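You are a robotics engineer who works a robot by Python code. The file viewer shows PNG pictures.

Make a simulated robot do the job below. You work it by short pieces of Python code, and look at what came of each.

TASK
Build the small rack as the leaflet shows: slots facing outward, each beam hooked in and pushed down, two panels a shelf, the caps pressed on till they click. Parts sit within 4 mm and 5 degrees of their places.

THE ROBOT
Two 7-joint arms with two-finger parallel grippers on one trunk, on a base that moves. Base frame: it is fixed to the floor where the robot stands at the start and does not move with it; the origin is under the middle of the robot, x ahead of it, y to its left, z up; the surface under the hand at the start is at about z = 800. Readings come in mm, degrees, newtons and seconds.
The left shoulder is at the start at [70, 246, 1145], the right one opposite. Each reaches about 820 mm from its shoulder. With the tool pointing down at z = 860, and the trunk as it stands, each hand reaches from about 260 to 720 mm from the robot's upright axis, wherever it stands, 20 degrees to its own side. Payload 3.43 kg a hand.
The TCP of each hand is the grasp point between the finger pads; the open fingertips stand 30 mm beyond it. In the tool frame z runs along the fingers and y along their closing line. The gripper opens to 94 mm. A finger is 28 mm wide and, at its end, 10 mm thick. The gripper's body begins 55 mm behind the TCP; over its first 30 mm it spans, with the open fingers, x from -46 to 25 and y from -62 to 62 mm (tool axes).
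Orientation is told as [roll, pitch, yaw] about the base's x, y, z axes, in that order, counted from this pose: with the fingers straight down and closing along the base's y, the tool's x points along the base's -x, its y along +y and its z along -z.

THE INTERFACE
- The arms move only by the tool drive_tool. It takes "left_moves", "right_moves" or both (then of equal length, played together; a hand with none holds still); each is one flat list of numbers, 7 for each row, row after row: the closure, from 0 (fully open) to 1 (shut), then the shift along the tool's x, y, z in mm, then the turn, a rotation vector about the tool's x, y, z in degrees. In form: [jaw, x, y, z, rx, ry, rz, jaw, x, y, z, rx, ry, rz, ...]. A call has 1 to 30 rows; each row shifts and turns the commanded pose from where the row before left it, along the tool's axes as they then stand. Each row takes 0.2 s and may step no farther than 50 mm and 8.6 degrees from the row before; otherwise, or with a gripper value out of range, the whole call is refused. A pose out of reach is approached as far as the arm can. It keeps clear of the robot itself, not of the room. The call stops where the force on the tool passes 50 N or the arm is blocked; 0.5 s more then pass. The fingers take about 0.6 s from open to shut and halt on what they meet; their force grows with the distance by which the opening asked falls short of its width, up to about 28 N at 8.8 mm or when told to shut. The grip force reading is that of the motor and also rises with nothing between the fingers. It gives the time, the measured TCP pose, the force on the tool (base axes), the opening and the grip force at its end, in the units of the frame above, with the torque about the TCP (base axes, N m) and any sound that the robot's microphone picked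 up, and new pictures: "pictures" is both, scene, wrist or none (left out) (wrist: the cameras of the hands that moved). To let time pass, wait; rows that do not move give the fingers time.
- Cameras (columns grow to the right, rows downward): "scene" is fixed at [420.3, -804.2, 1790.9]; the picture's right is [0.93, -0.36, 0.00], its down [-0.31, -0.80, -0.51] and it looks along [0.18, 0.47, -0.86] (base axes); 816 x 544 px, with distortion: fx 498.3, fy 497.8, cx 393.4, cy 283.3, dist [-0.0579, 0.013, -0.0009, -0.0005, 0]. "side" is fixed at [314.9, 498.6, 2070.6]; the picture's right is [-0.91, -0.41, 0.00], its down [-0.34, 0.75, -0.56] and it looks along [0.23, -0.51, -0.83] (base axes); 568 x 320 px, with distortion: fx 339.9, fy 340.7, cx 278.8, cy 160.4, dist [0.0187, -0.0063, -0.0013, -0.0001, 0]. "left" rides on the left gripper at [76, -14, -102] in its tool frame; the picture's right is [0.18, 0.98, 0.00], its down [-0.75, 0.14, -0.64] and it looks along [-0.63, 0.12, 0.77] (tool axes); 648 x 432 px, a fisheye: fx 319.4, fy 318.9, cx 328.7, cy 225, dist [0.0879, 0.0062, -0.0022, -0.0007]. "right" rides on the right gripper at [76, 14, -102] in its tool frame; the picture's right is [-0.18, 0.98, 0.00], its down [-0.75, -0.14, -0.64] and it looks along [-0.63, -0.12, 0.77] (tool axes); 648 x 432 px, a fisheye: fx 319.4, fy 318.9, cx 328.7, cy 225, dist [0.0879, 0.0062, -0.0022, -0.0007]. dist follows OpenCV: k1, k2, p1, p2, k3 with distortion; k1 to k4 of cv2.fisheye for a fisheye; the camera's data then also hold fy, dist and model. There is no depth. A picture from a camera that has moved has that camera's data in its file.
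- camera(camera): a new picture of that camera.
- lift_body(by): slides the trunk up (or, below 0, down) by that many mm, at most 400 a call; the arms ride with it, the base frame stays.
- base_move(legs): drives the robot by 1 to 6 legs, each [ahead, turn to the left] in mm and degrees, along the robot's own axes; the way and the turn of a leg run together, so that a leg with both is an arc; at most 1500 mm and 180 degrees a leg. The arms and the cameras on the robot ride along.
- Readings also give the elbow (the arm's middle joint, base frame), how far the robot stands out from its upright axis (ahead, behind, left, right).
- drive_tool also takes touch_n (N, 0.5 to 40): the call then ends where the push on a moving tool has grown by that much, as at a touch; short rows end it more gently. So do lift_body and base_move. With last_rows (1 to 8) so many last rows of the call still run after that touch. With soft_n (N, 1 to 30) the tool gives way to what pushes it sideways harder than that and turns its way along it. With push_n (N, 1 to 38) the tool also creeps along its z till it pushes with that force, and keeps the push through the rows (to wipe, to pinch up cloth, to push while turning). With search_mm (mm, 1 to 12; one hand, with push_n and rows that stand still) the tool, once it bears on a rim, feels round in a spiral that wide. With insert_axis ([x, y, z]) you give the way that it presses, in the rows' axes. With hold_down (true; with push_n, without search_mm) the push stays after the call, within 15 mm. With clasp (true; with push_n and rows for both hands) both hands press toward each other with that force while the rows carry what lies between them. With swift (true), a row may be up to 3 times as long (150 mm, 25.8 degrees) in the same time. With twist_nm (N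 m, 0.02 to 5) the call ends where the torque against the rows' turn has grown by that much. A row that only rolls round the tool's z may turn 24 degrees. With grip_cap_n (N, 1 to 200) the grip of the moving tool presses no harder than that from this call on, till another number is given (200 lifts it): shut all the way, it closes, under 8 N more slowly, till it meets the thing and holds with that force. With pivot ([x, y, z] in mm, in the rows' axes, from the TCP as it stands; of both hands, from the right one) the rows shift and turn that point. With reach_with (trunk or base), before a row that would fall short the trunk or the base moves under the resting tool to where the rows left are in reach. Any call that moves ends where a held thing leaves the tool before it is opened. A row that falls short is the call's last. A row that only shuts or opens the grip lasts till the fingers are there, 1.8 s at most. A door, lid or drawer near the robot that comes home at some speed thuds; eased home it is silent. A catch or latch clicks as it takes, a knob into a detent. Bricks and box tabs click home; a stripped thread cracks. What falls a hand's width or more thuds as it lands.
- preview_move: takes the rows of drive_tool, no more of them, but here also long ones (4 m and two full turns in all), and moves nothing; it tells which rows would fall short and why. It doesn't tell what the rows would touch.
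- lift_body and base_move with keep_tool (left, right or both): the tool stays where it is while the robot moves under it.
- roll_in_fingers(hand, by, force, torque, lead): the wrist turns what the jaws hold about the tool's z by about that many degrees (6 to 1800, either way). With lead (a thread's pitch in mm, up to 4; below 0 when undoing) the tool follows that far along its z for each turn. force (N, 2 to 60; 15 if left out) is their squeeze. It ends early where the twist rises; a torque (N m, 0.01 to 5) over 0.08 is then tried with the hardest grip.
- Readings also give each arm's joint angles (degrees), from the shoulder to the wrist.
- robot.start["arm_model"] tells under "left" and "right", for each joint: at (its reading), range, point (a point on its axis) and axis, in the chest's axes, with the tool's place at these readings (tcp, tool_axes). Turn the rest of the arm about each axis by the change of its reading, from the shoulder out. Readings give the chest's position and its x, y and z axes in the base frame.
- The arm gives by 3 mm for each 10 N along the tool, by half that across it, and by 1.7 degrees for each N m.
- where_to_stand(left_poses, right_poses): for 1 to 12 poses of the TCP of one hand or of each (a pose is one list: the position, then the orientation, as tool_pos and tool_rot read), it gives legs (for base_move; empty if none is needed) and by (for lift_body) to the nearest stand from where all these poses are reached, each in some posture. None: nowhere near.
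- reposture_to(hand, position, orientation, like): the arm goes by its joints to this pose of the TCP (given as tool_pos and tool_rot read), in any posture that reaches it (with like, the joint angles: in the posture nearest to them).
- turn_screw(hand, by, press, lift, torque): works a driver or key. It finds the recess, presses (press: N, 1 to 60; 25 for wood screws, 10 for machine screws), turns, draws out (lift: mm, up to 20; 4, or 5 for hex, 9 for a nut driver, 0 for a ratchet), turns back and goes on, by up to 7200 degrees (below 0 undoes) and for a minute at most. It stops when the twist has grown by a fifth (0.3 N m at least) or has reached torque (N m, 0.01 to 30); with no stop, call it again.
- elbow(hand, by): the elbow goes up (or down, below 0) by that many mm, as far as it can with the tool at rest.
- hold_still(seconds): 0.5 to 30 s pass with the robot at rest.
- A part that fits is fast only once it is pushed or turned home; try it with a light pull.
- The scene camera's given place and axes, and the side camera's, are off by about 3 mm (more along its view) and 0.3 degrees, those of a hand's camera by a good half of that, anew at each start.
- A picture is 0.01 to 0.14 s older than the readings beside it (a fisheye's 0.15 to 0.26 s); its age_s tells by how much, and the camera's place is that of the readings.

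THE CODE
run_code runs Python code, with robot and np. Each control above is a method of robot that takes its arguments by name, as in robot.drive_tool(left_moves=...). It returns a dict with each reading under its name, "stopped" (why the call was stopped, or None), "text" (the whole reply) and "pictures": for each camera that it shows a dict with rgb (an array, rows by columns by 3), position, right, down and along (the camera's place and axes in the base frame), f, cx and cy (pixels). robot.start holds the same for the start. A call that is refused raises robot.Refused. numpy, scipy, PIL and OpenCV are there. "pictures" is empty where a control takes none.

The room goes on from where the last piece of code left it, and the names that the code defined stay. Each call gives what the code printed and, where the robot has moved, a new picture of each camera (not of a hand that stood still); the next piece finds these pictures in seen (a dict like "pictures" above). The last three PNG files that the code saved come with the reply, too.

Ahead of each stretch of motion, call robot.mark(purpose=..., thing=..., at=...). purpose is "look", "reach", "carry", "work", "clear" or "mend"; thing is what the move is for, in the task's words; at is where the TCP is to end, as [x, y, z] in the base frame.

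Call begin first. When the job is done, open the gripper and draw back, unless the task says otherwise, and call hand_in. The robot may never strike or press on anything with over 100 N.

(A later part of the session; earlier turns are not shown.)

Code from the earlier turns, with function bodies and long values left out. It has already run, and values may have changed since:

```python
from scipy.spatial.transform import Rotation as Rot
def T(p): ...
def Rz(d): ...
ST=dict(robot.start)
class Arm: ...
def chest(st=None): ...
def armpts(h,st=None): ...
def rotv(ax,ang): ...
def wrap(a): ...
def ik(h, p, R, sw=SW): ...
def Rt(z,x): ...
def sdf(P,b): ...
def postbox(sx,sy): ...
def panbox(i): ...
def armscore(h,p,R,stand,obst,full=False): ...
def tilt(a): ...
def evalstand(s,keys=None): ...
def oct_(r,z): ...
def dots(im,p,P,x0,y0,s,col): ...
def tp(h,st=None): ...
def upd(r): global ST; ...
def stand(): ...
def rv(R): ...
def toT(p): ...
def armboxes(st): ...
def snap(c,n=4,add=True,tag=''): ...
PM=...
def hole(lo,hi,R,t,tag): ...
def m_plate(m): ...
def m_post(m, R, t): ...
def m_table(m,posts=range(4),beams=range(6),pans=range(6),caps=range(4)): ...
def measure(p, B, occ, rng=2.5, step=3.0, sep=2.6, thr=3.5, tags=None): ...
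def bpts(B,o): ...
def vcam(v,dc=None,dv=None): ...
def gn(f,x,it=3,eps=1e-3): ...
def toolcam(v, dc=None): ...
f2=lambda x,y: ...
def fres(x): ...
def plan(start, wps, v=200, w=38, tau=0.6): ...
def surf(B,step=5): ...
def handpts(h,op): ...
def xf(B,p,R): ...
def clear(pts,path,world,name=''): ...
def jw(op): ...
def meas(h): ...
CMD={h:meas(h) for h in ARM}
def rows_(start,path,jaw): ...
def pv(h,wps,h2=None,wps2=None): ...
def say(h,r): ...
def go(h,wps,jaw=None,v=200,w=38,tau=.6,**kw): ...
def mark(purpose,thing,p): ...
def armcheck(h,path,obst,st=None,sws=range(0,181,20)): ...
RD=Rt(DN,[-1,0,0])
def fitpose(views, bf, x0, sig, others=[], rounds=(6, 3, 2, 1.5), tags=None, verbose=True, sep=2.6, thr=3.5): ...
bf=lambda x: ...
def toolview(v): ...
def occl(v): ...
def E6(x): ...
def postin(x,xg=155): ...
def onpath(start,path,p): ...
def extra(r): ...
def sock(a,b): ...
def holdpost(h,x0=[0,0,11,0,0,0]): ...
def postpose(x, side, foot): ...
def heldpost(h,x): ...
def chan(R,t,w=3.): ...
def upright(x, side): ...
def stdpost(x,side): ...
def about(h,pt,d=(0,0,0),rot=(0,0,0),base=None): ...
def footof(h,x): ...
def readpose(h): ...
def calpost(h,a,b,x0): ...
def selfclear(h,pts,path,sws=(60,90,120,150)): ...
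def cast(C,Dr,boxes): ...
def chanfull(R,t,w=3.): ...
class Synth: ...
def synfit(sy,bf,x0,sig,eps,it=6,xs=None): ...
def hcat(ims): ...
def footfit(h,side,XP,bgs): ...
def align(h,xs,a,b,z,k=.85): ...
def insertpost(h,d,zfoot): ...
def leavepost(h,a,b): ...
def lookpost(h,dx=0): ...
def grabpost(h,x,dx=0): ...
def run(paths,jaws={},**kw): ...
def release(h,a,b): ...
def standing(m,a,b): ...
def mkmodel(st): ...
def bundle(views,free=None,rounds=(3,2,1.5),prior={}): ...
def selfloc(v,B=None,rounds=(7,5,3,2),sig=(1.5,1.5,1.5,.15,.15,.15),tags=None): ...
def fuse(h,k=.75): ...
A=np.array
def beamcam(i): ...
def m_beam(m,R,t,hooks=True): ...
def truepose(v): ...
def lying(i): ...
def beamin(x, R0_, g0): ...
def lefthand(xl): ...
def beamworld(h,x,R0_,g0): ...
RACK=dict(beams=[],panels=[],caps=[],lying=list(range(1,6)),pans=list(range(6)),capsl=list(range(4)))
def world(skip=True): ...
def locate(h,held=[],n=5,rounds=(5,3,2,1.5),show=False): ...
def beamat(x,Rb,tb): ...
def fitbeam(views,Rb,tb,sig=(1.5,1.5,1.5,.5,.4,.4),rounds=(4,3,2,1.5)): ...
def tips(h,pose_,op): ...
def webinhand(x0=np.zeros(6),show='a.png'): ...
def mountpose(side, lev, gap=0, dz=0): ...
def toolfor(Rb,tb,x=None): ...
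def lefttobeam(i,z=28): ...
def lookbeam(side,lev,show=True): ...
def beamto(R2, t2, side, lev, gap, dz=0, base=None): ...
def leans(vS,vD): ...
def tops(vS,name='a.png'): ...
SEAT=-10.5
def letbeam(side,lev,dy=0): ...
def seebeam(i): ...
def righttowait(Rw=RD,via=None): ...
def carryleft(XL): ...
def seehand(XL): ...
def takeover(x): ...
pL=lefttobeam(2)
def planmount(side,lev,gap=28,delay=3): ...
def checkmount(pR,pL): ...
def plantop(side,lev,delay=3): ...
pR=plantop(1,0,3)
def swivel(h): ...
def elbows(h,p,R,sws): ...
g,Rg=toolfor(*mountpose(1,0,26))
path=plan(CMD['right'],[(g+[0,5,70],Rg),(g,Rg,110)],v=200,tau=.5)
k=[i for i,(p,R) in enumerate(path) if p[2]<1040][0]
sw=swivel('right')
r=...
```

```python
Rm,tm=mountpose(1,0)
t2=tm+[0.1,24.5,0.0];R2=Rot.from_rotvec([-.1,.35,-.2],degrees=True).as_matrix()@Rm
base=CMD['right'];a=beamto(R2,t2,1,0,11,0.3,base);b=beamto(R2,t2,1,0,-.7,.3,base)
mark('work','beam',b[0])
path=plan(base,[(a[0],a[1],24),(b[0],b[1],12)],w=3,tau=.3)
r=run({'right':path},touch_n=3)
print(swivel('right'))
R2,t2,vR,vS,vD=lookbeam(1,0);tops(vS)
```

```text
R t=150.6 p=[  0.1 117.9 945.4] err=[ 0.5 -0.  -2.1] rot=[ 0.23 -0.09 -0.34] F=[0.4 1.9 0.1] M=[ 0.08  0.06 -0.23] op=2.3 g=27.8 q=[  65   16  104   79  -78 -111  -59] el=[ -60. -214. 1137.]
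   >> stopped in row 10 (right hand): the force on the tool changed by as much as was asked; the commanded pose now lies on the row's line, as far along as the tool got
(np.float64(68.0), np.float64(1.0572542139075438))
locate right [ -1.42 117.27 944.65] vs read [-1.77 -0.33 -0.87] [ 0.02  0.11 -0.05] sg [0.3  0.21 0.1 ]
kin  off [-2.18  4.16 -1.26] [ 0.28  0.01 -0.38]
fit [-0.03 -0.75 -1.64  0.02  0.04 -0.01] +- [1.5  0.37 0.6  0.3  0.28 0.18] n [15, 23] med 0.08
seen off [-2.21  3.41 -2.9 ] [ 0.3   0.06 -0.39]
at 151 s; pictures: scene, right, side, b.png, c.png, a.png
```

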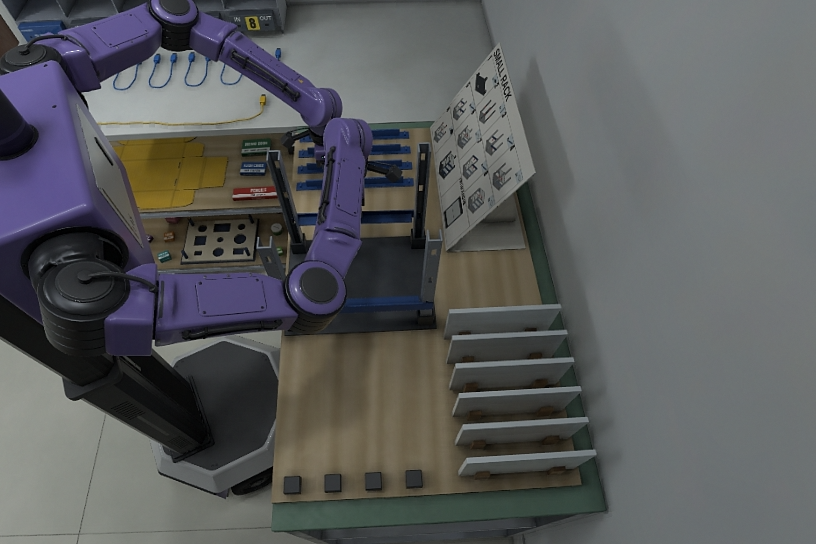

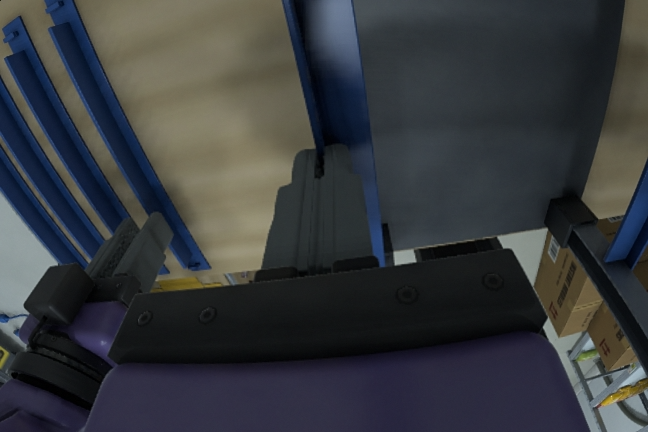

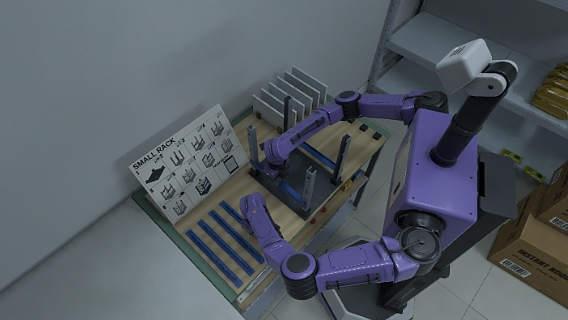

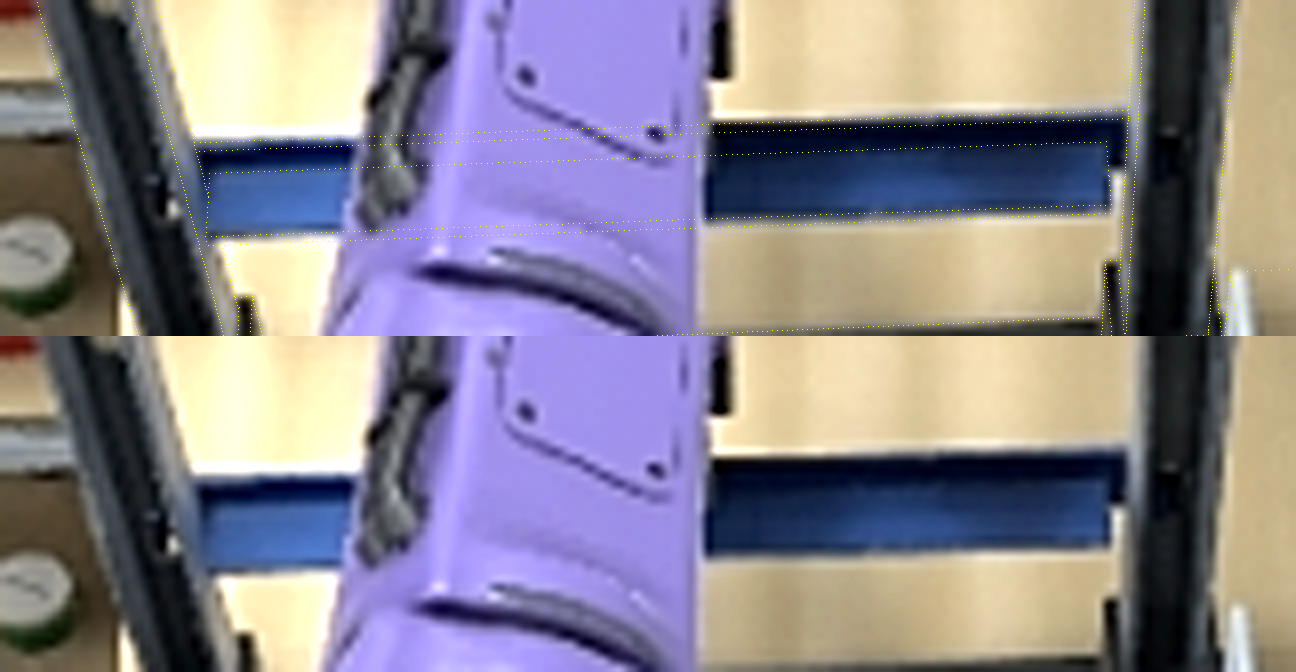

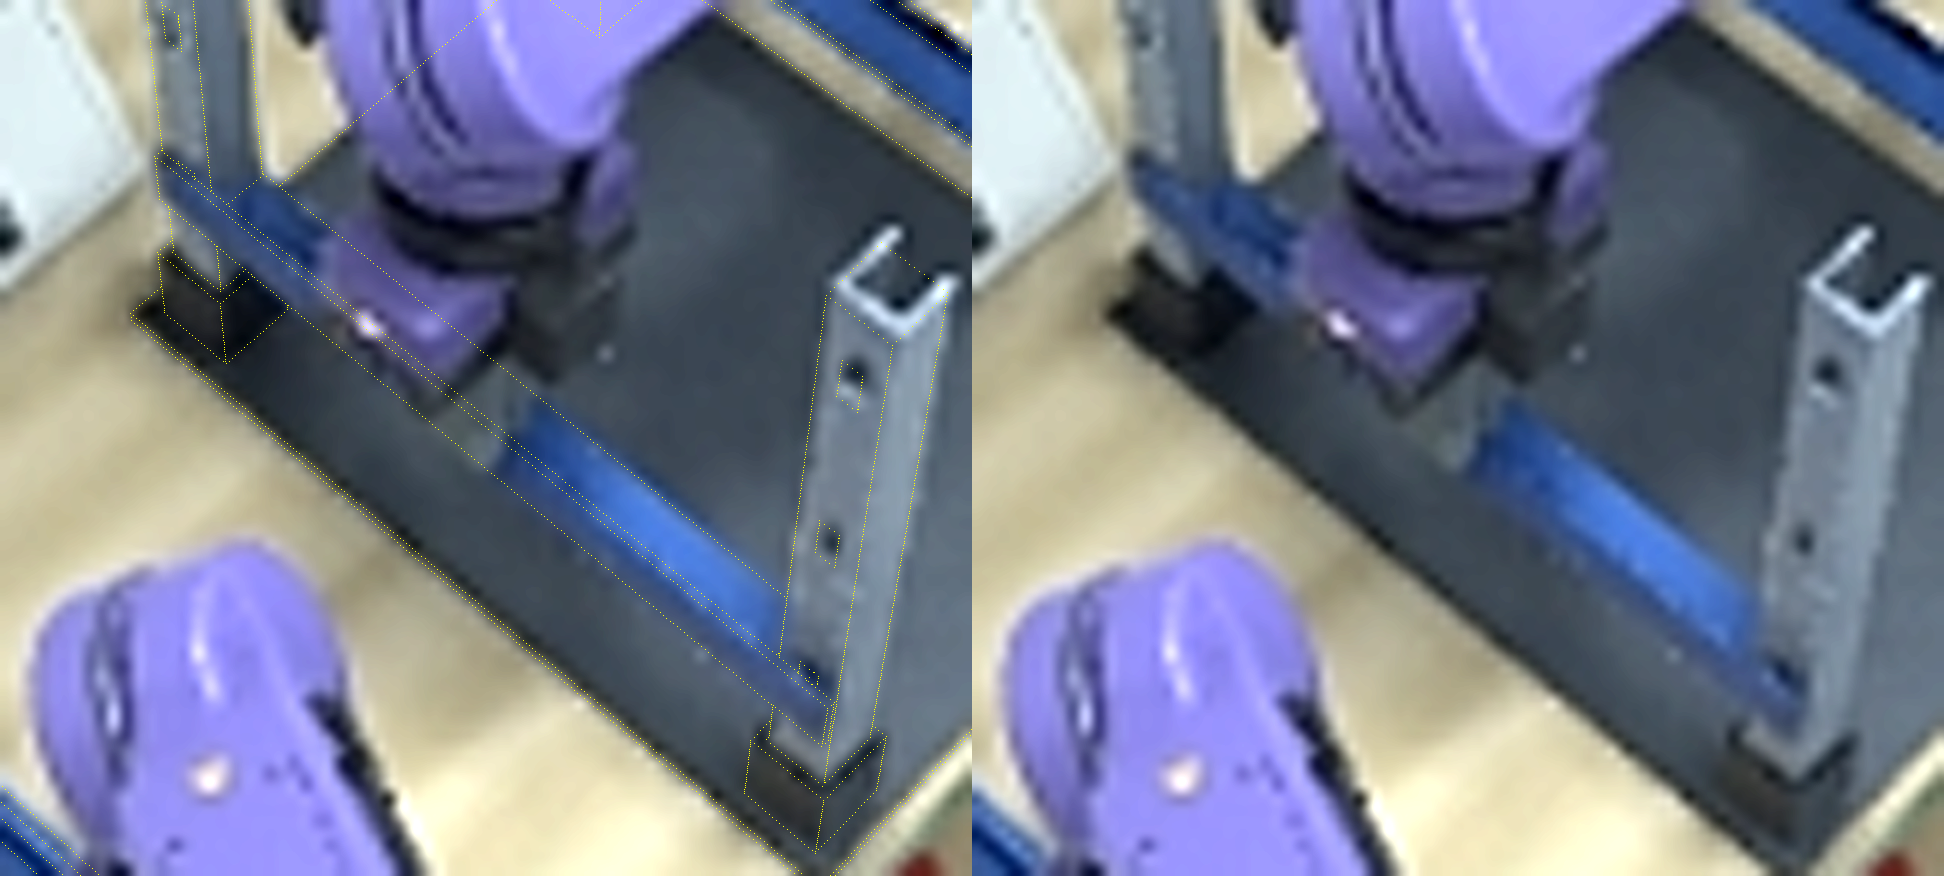

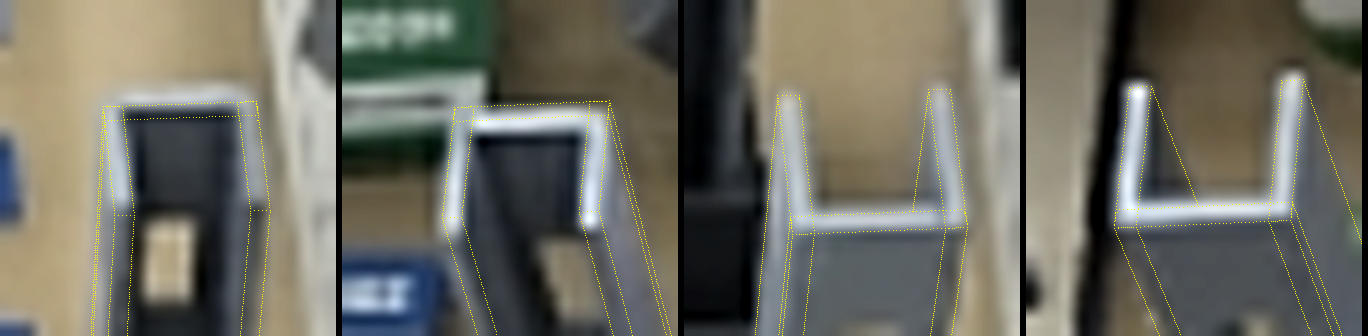

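```python
p,R=CMD['right'];R1=Rot.from_rotvec([-.2,0,.3],degrees=True).as_matrix()@R
path=[(p+[.6,.5,1],R1),(p+[1.3,.5,2.1],R1),(p+[1.3,-1,2.1],R1),(p+[1.3,-2.7,2.1],R1),(p+[1.3,-4.3,2.1],R1)]
r=run({'right':path},touch_n=3)
R2,t2,vR,vS,vD=lookbeam(1,0);tops(vS)
```

```text
R t=152.2 p=[  0.8 117.5 945.7] err=[ 0.9  0.  -1. ] rot=[ 0.22 -0.22 -0.13] F=[-0.4  2.6  0. ] M=[ 0.12  0.06 -0.3 ] op=2.3 g=28.7 q=[  66   16  104   79  -78 -111  -59] el=[ -57. -216. 1138.]
   >> stopped in row 5 (right hand): the force on the tool changed by as much as was asked; the commanded pose now lies on the row's line, as far along as the tool got
locate right [  0.31 117.05 945.32] vs read [-0.74 -0.37 -1.01] [-0.13 -0.01 -0.15] sg [0.31 0.21 0.1 ]
kin  off [-0.35  3.9  -0.59] [ 0.22 -0.17 -0.4 ]
fit [-0.02 -0.6  -1.57  0.02  0.06 -0.  ] +- [1.5  0.37 0.59 0.3  0.28 0.18] n [16, 22] med 0.05
seen off [-0.37  3.31 -2.16] [ 0.25 -0.11 -0.4 ]
at 152 s; pictures: scene, side, b.png, c.png, a.png
```

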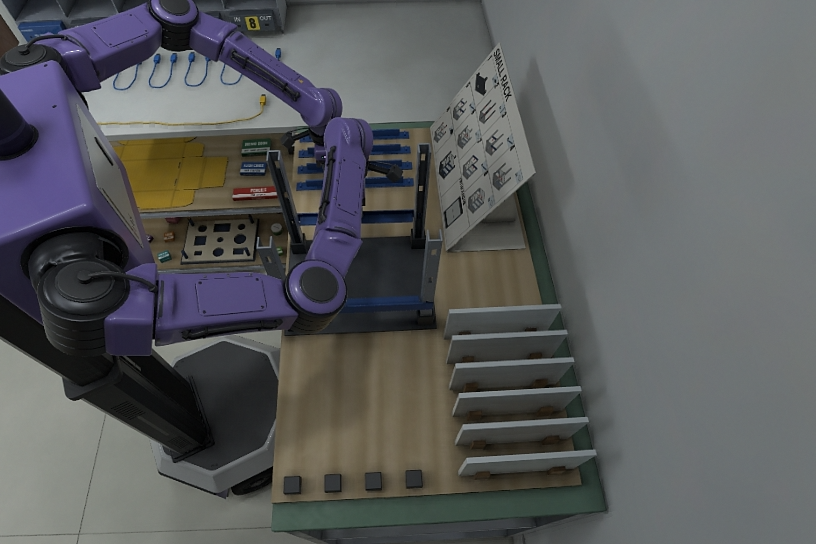

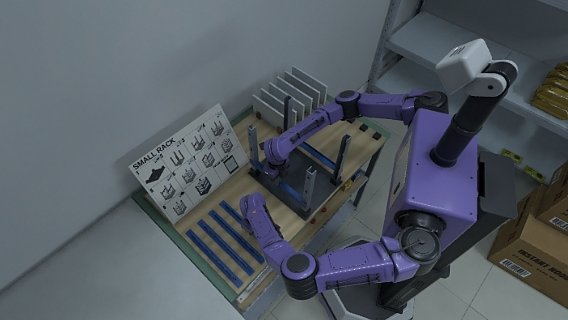

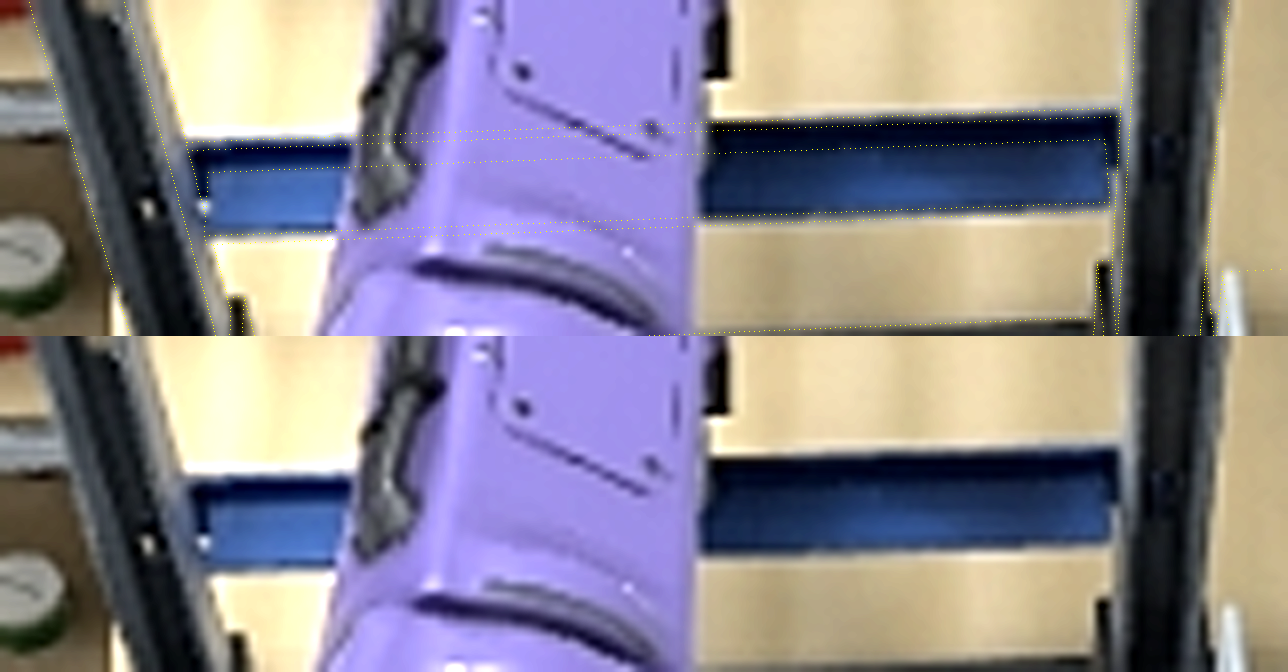

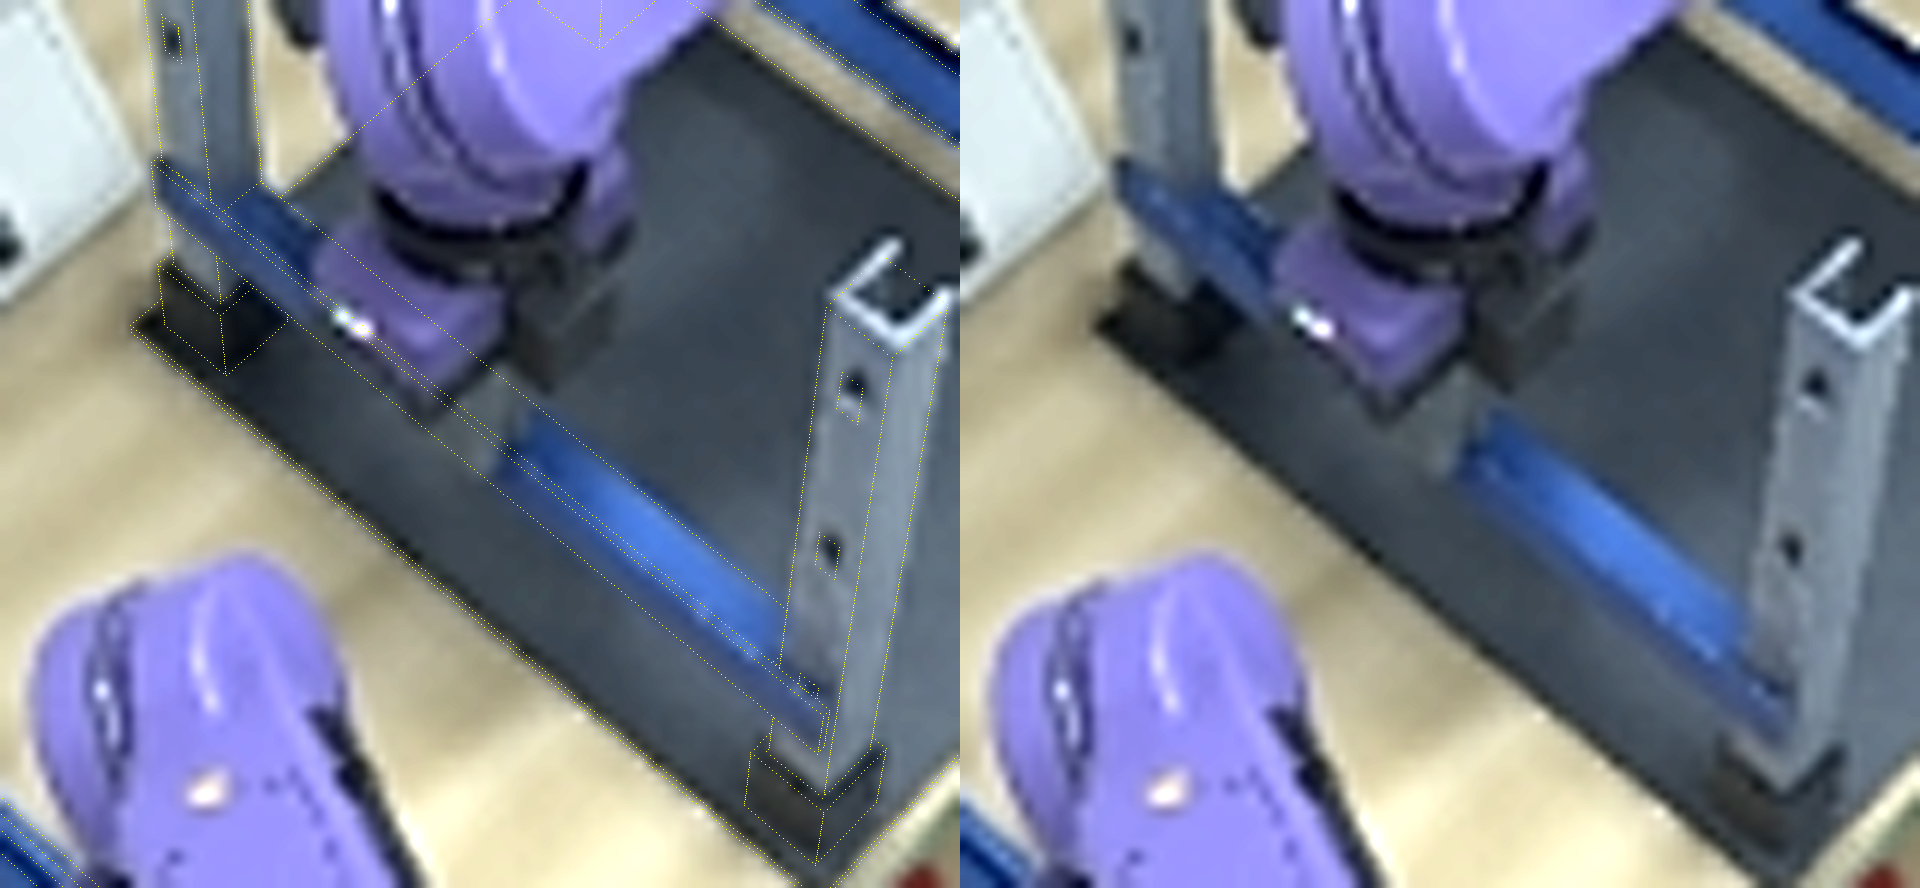

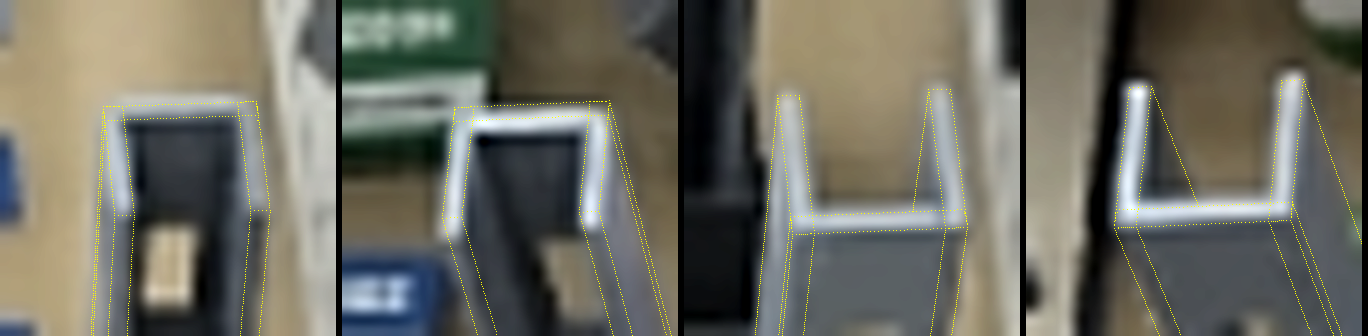

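```python
Rm0,tm0=mountpose(-1,0,.3,SEAT)
keep=RACK['beams'];RACK['beams']=[]
for vs in ([vS],[vR],[vD],[vS,vD,vR]):
    Ra,ta=fitbeam(vs,Rm0,tm0,sig=(1,.2,2,.3,.3,.1),rounds=(2.5,2,1.5))
RACK['beams']=keep
x=webinhand(A([0,0,-1,0,0,0.]))
print(PM['sl'],PM['sw'],PM['s1'])
```

```text
fit [-0.   -0.02 -1.15 -0.    0.05 -0.01] +- [1.   0.2  0.75 0.3  0.28 0.1 ] n [55] med 0.05
fit [-0.18  0.03 -0.28 -0.39  0.1  -0.01] +- [0.37 0.2  0.34 0.26 0.18 0.1 ] n [163] med 0.13
Traceback (most recent call last):
  File "code63", line 18, in fitbeam
    x=fitpose(views,lambda x:m_beam(PM,*beamat(x,Rb,tb)),np.zeros(6),sig,world(),rounds=rounds,tags=('web','ledge'))
  File "code22", line 11, in fitpose
    x,sg=gn(f,x,2)
         ~~^^^^^^^
  File "code17", line 99, in gn
    r,nrob=f(x);J=np.stack([(f(x+eps*np.eye(len(x))[i])[0]-r)/eps for i in range(len(x))],1)
           ~^^^
  File "code22", line 9, in f
    B=bf(x);r=np.concatenate([((proj(c,bpts(B,o))-o['uv'])*o['nr']).sum(1)*o['w']/(.35 if rng<3 else 1) for c,o in zip(cams,obs) if o is not None])
              ~~~~~~~~~~~~~~^^^^^^^^^^^^^^^^^^^^^^^^^^^^^^^^^^^^^^^^^^^^^^^^^^^^^^^^^^^^^^^^^^^^^^^^^^^^^^^^^^^^^^^^^^^^^^^^^^^^^^^^^^^^^^^^^^^^^^^
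ValueError: need at least one array to concatenate
at 152 s; pictures: none, as the robot has not moved
```

```python
RACK['beams']=keep
p,R=CMD['right'];R1=Rot.from_rotvec([-.1,0,.1],degrees=True).as_matrix()@R
path=[(p+[-.2,1.5,1],R1),(p+[-.4,2.5,3],R1),(p+[-.4,1.5,3],R1),(p+[-.4,-.5,3],R1),(p+[-.4,-2.3,3],R1),(p+[-.4,-4.,3],R1)]
r=run({'right':path},touch_n=3)
R2,t2,vR,vS,vD=lookbeam(1,0);tops(vS)
```

```text
R t=154.1 p=[ -0.  113.7 950.7] err=[0.1 0.7 2.4] rot=[-0.23  0.27  0.89] F=[-0.2  1.2 -0.3] M=[ 0.08  0.12 -0.1 ] op=2.3 g=27.7 q=[  66   16  103   80  -77 -112  -59] el=[ -57. -215. 1143.]
locate right [ -0.81 113.41 950.1 ] vs read [-0.99  0.57 -1.74] [-0.04 -0.07 -0.11] sg [0.32 0.21 0.11]
kin  off [-1.58  0.07  4.18] [-0.11 -0.    0.45]
fit [ 0.01 -0.63 -1.28  0.03  0.09  0.02] +- [1.5  0.35 0.58 0.3  0.27 0.17] n [22, 28] med 0.05
seen off [-1.57 -0.56  2.89] [-0.08  0.09  0.47]
at 154 s; pictures: scene, right, side, b.png, c.png, a.png
```

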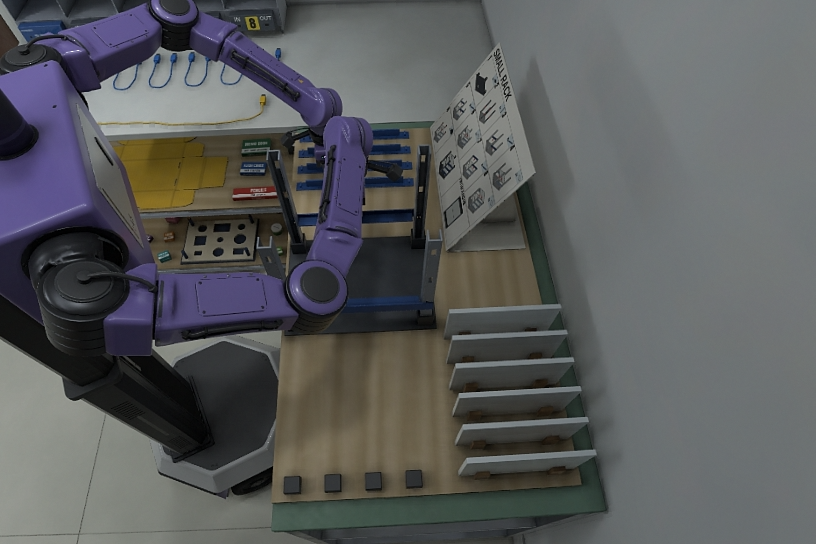

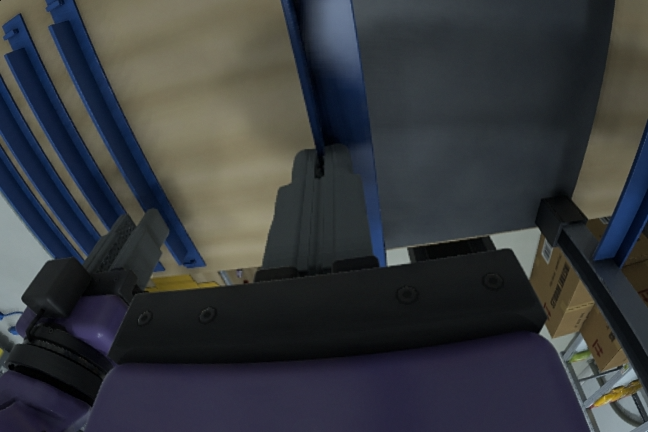

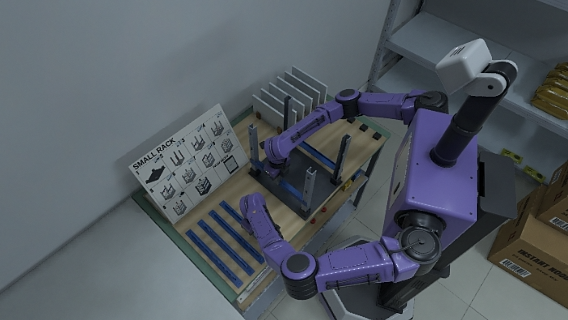

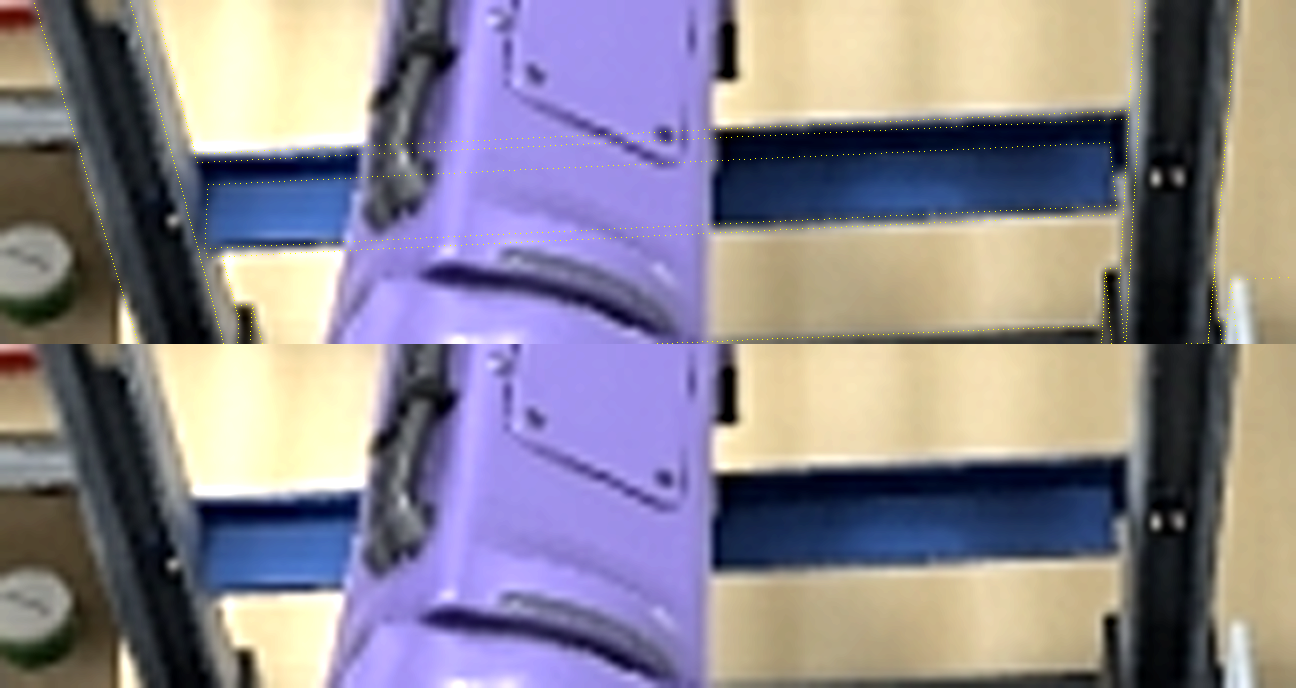

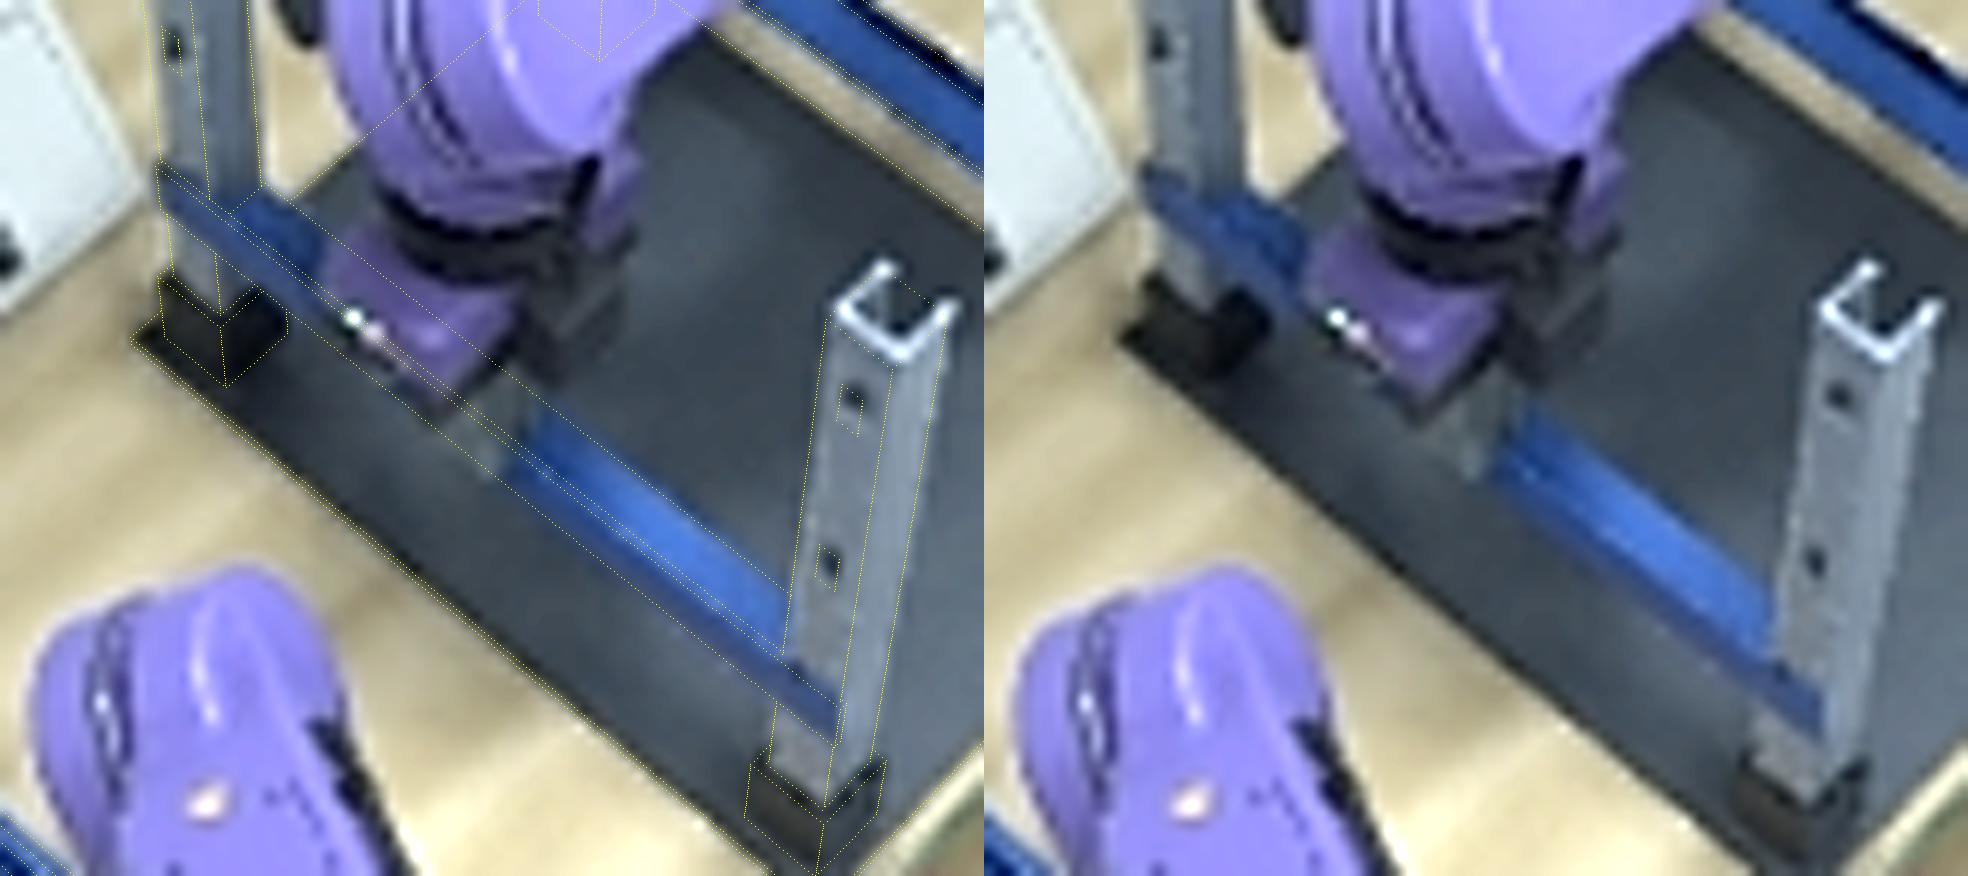

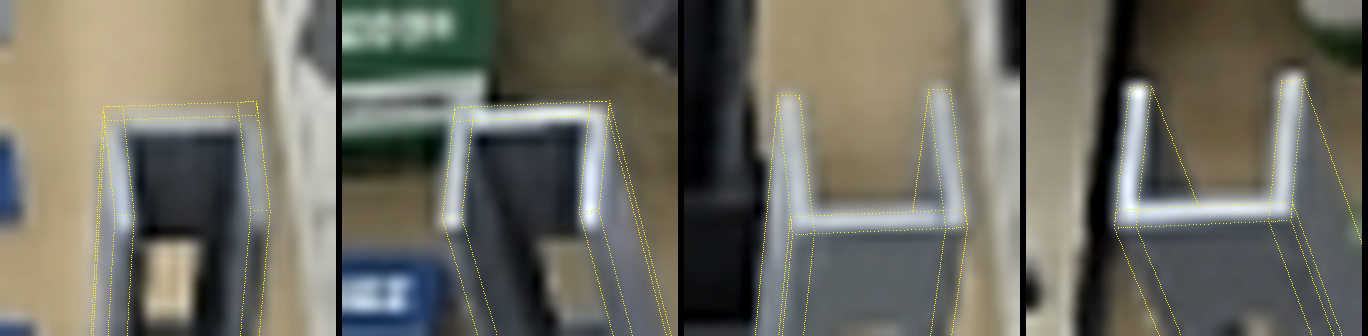

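```python
p,R=CMD['right'];R1=Rot.from_rotvec([.1,0,-.45],degrees=True).as_matrix()@R;z0=p[2]
mark('work','beam',p+[1,0,-15])
path=[(p+[.5,-.3,-1.5],R1)]+[(p+[1,-.4,-d],R1) for d in np.arange(4,21,2.5)]
r=run({'right':path},touch_n=6)
print('sank',z0-readpose('right')[0][2])
R2,t2,vR,vS,vD=lookbeam(1,0);tops(vS)
```

```text
R t=156.6 p=[  2.  112.9 934.8] err=[ 1.8 -0.1  0. ] rot=[ 0.21 -0.1   0.09] F=[0.3 2.  1. ] M=[ 0.09 -0.    0.  ] op=2.3 g=28.5 q=[  65   16  102   79  -79 -109  -60] el=[ -55. -218. 1138.]
   >> stopped in row 8 (right hand): the force on the tool changed by as much as was asked; the commanded pose now lies on the row's line, as far along as the tool got
sank 14.152098759287014
locate right [  0.61 113.12 935.79] vs read [-1.26  0.31 -0.16] [-0.06  0.06 -0.05] sg [0.32 0.22 0.1 ]
kin  off [ -0.11  -0.03 -10.12] [ 0.21 -0.07 -0.01]
fit [-0.   -0.64 -0.72  0.01  0.03  0.02] +- [1.5  0.36 0.58 0.3  0.28 0.18] n [8, 21] med 0.05
seen off [ -0.12  -0.67 -10.84] [ 0.22 -0.05  0.01]
at 157 s; pictures: scene, right, side, b.png, c.png, a.png
```

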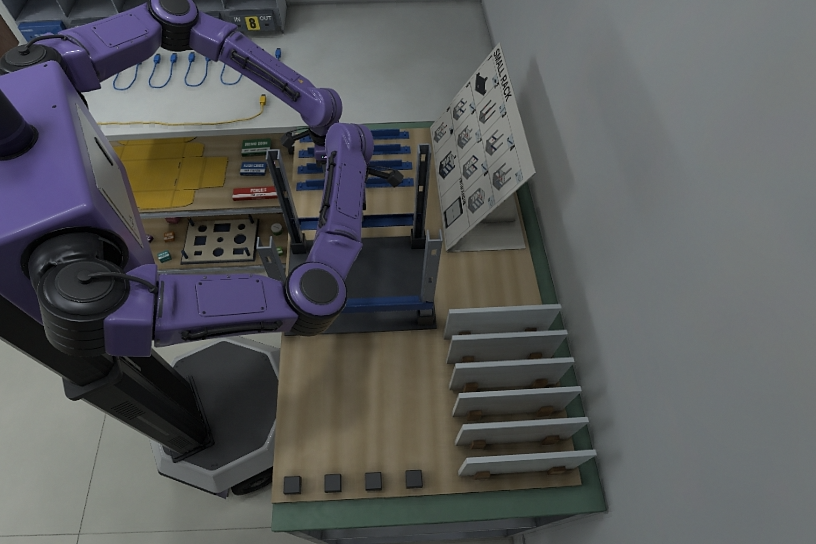

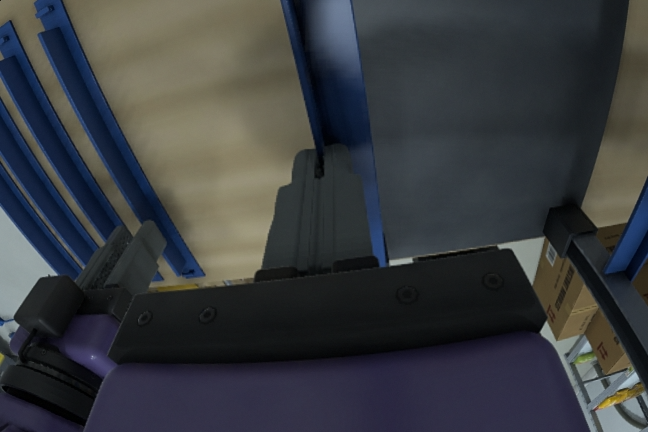

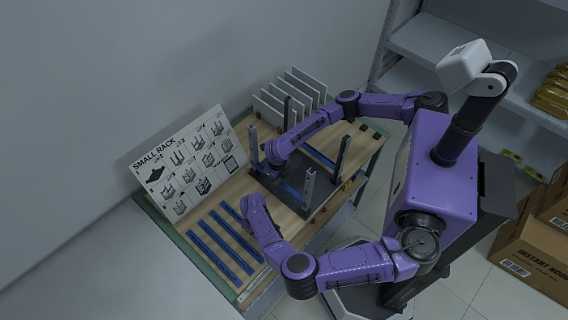

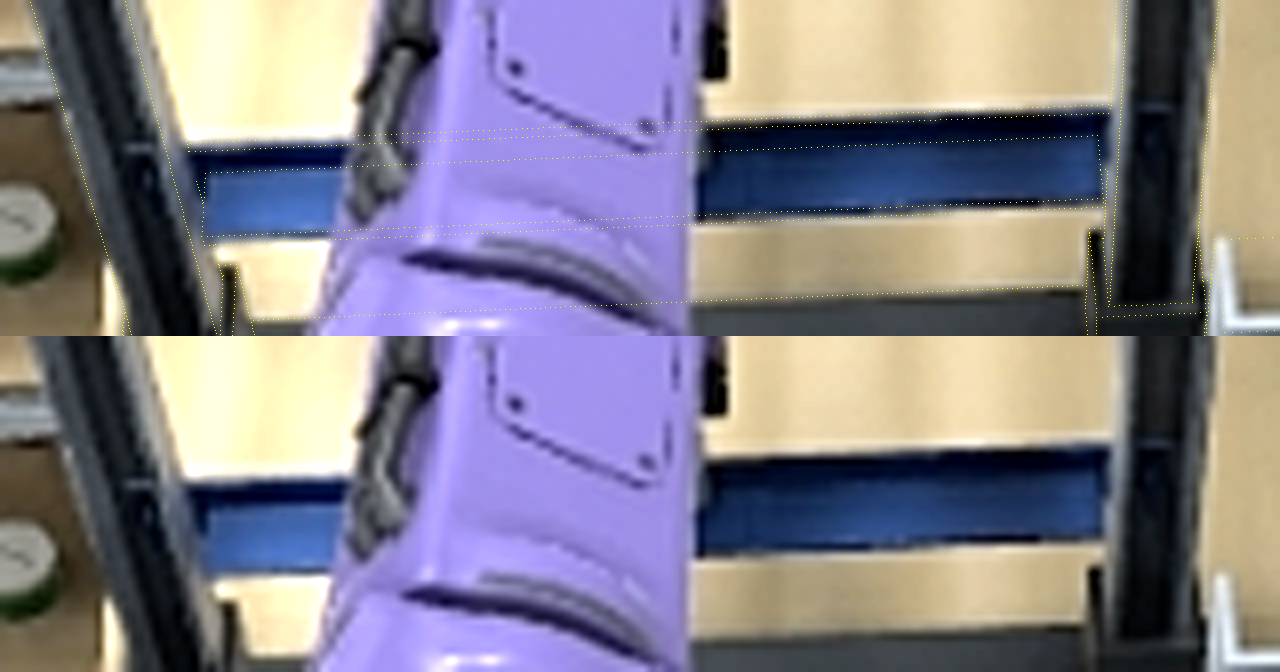

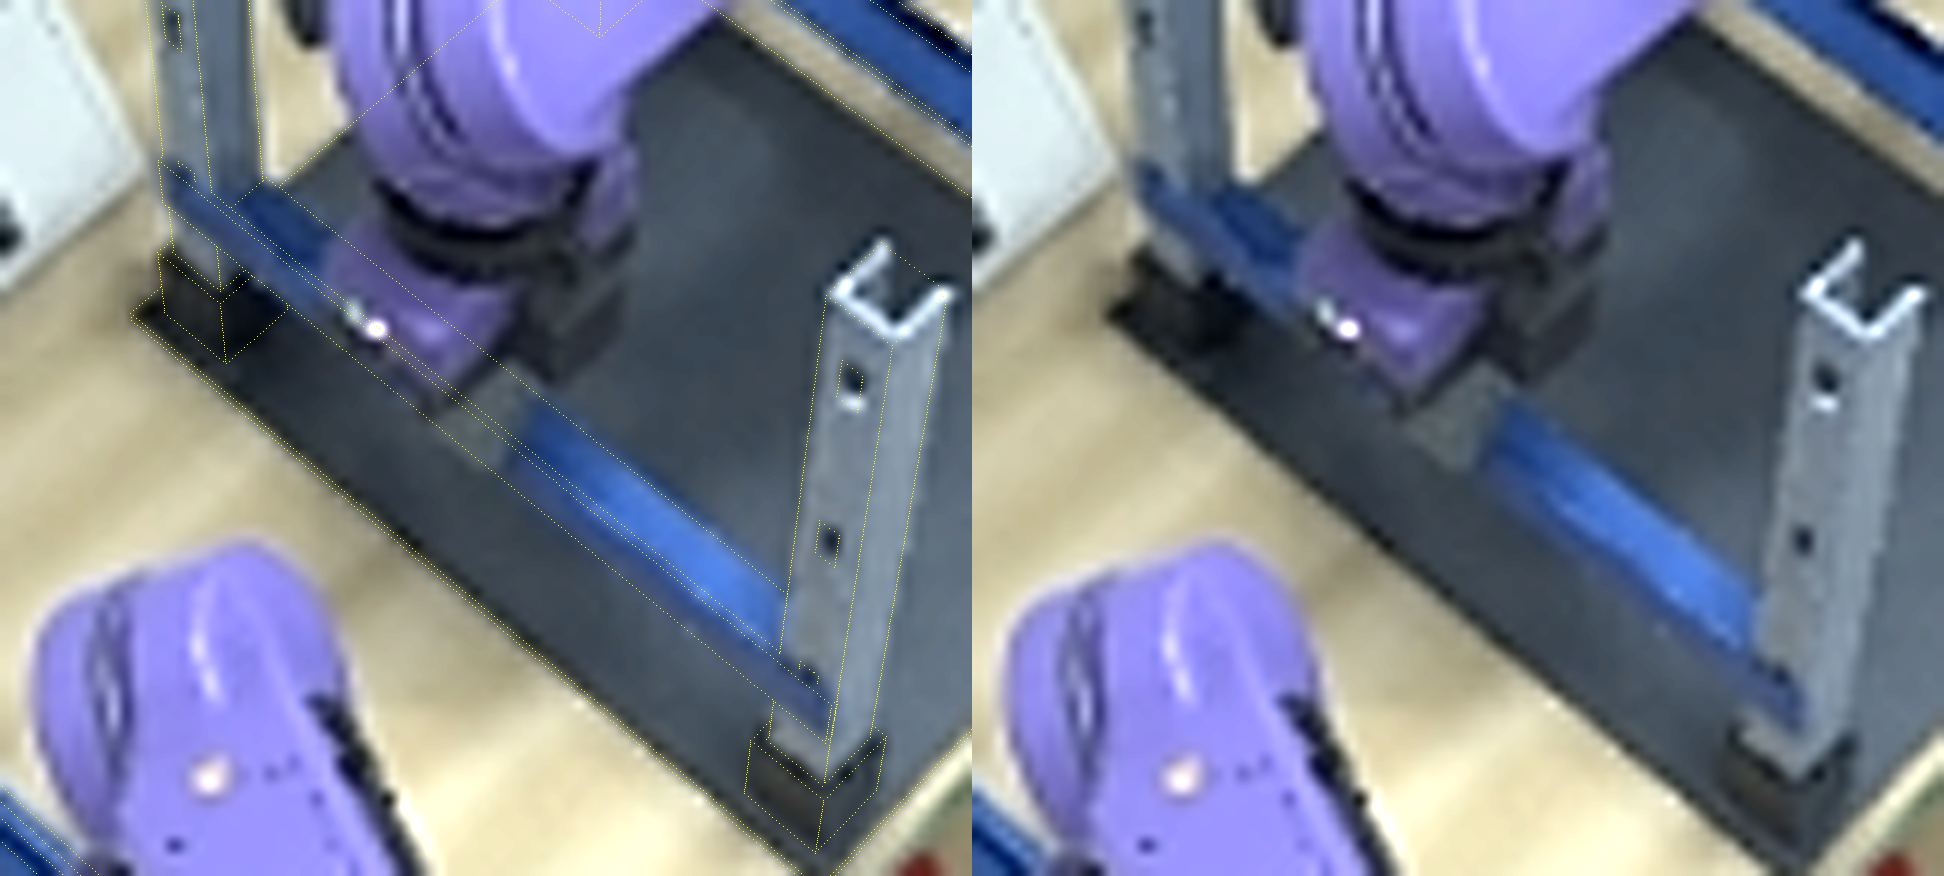

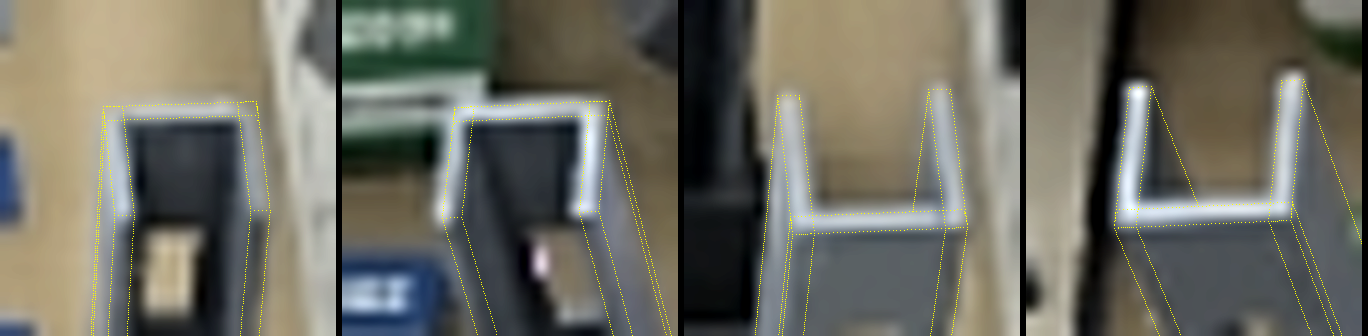

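```python
def pressbeam(side,d=5.5):
    p,R=CMD['right'];q=p+[0,side*1.,-d]
    r=run({'right':[(p+[0,side*.5,-d/2],R),(q,R),(q,R),(q,R)]});zz=readpose('right')[0][2];print('pressed z',zz-p[2])
    r=run({'right':[(p+[0,side*.6,0],R)]})
pressbeam(1)
letbeam(1,0,0)
```

```text
R t=157.5 p=[  2.  113.2 934.6] err=[ 1.4 -0.9  4.3] rot=[ 0.09 -0.03  0.1 ] F=[ 1.4  2.3 13. ] M=[-0.01  0.13 -0.01] op=2.3 g=27.9 q=[  65   16  102   79  -79 -109  -61] el=[ -57. -219. 1138.]
   >> left_mean force: [-0.05, 0.1, 0.1]
   >> right_mean force: [2.2, 1.49, 11.36]
pressed z 0.3945855143041399
R t=158.1 p=[  2.1 113.2 934.7] err=[ 1.5 -0.6 -1.1] rot=[-0.01 -0.13  0.1 ] F=[0.6 1.9 2.8] M=[ 0.06 -0.04  0.01] op=2.3 g=28.2 q=[  66   16  102   79  -79 -109  -60] el=[ -56. -219. 1138.]
R t=159.4 p=[  1.7 112.1 935.3] err=[ 1.1 -1.6 -0.5] rot=[-0.51 -0.03  0.2 ] F=[-0.3 -0.7 -0.4] M=[ 0.01 -0.02  0.  ] op=20.3 g=0.1 q=[  66   16  102   79  -78 -109  -60] el=[ -59. -217. 1142.]
   >> left_mean force: [0.01, -0.01, -0.04]
   >> right_mean force: [-0.07, 0.09, 0.01]
at 159 s; pictures: scene, right, side
```

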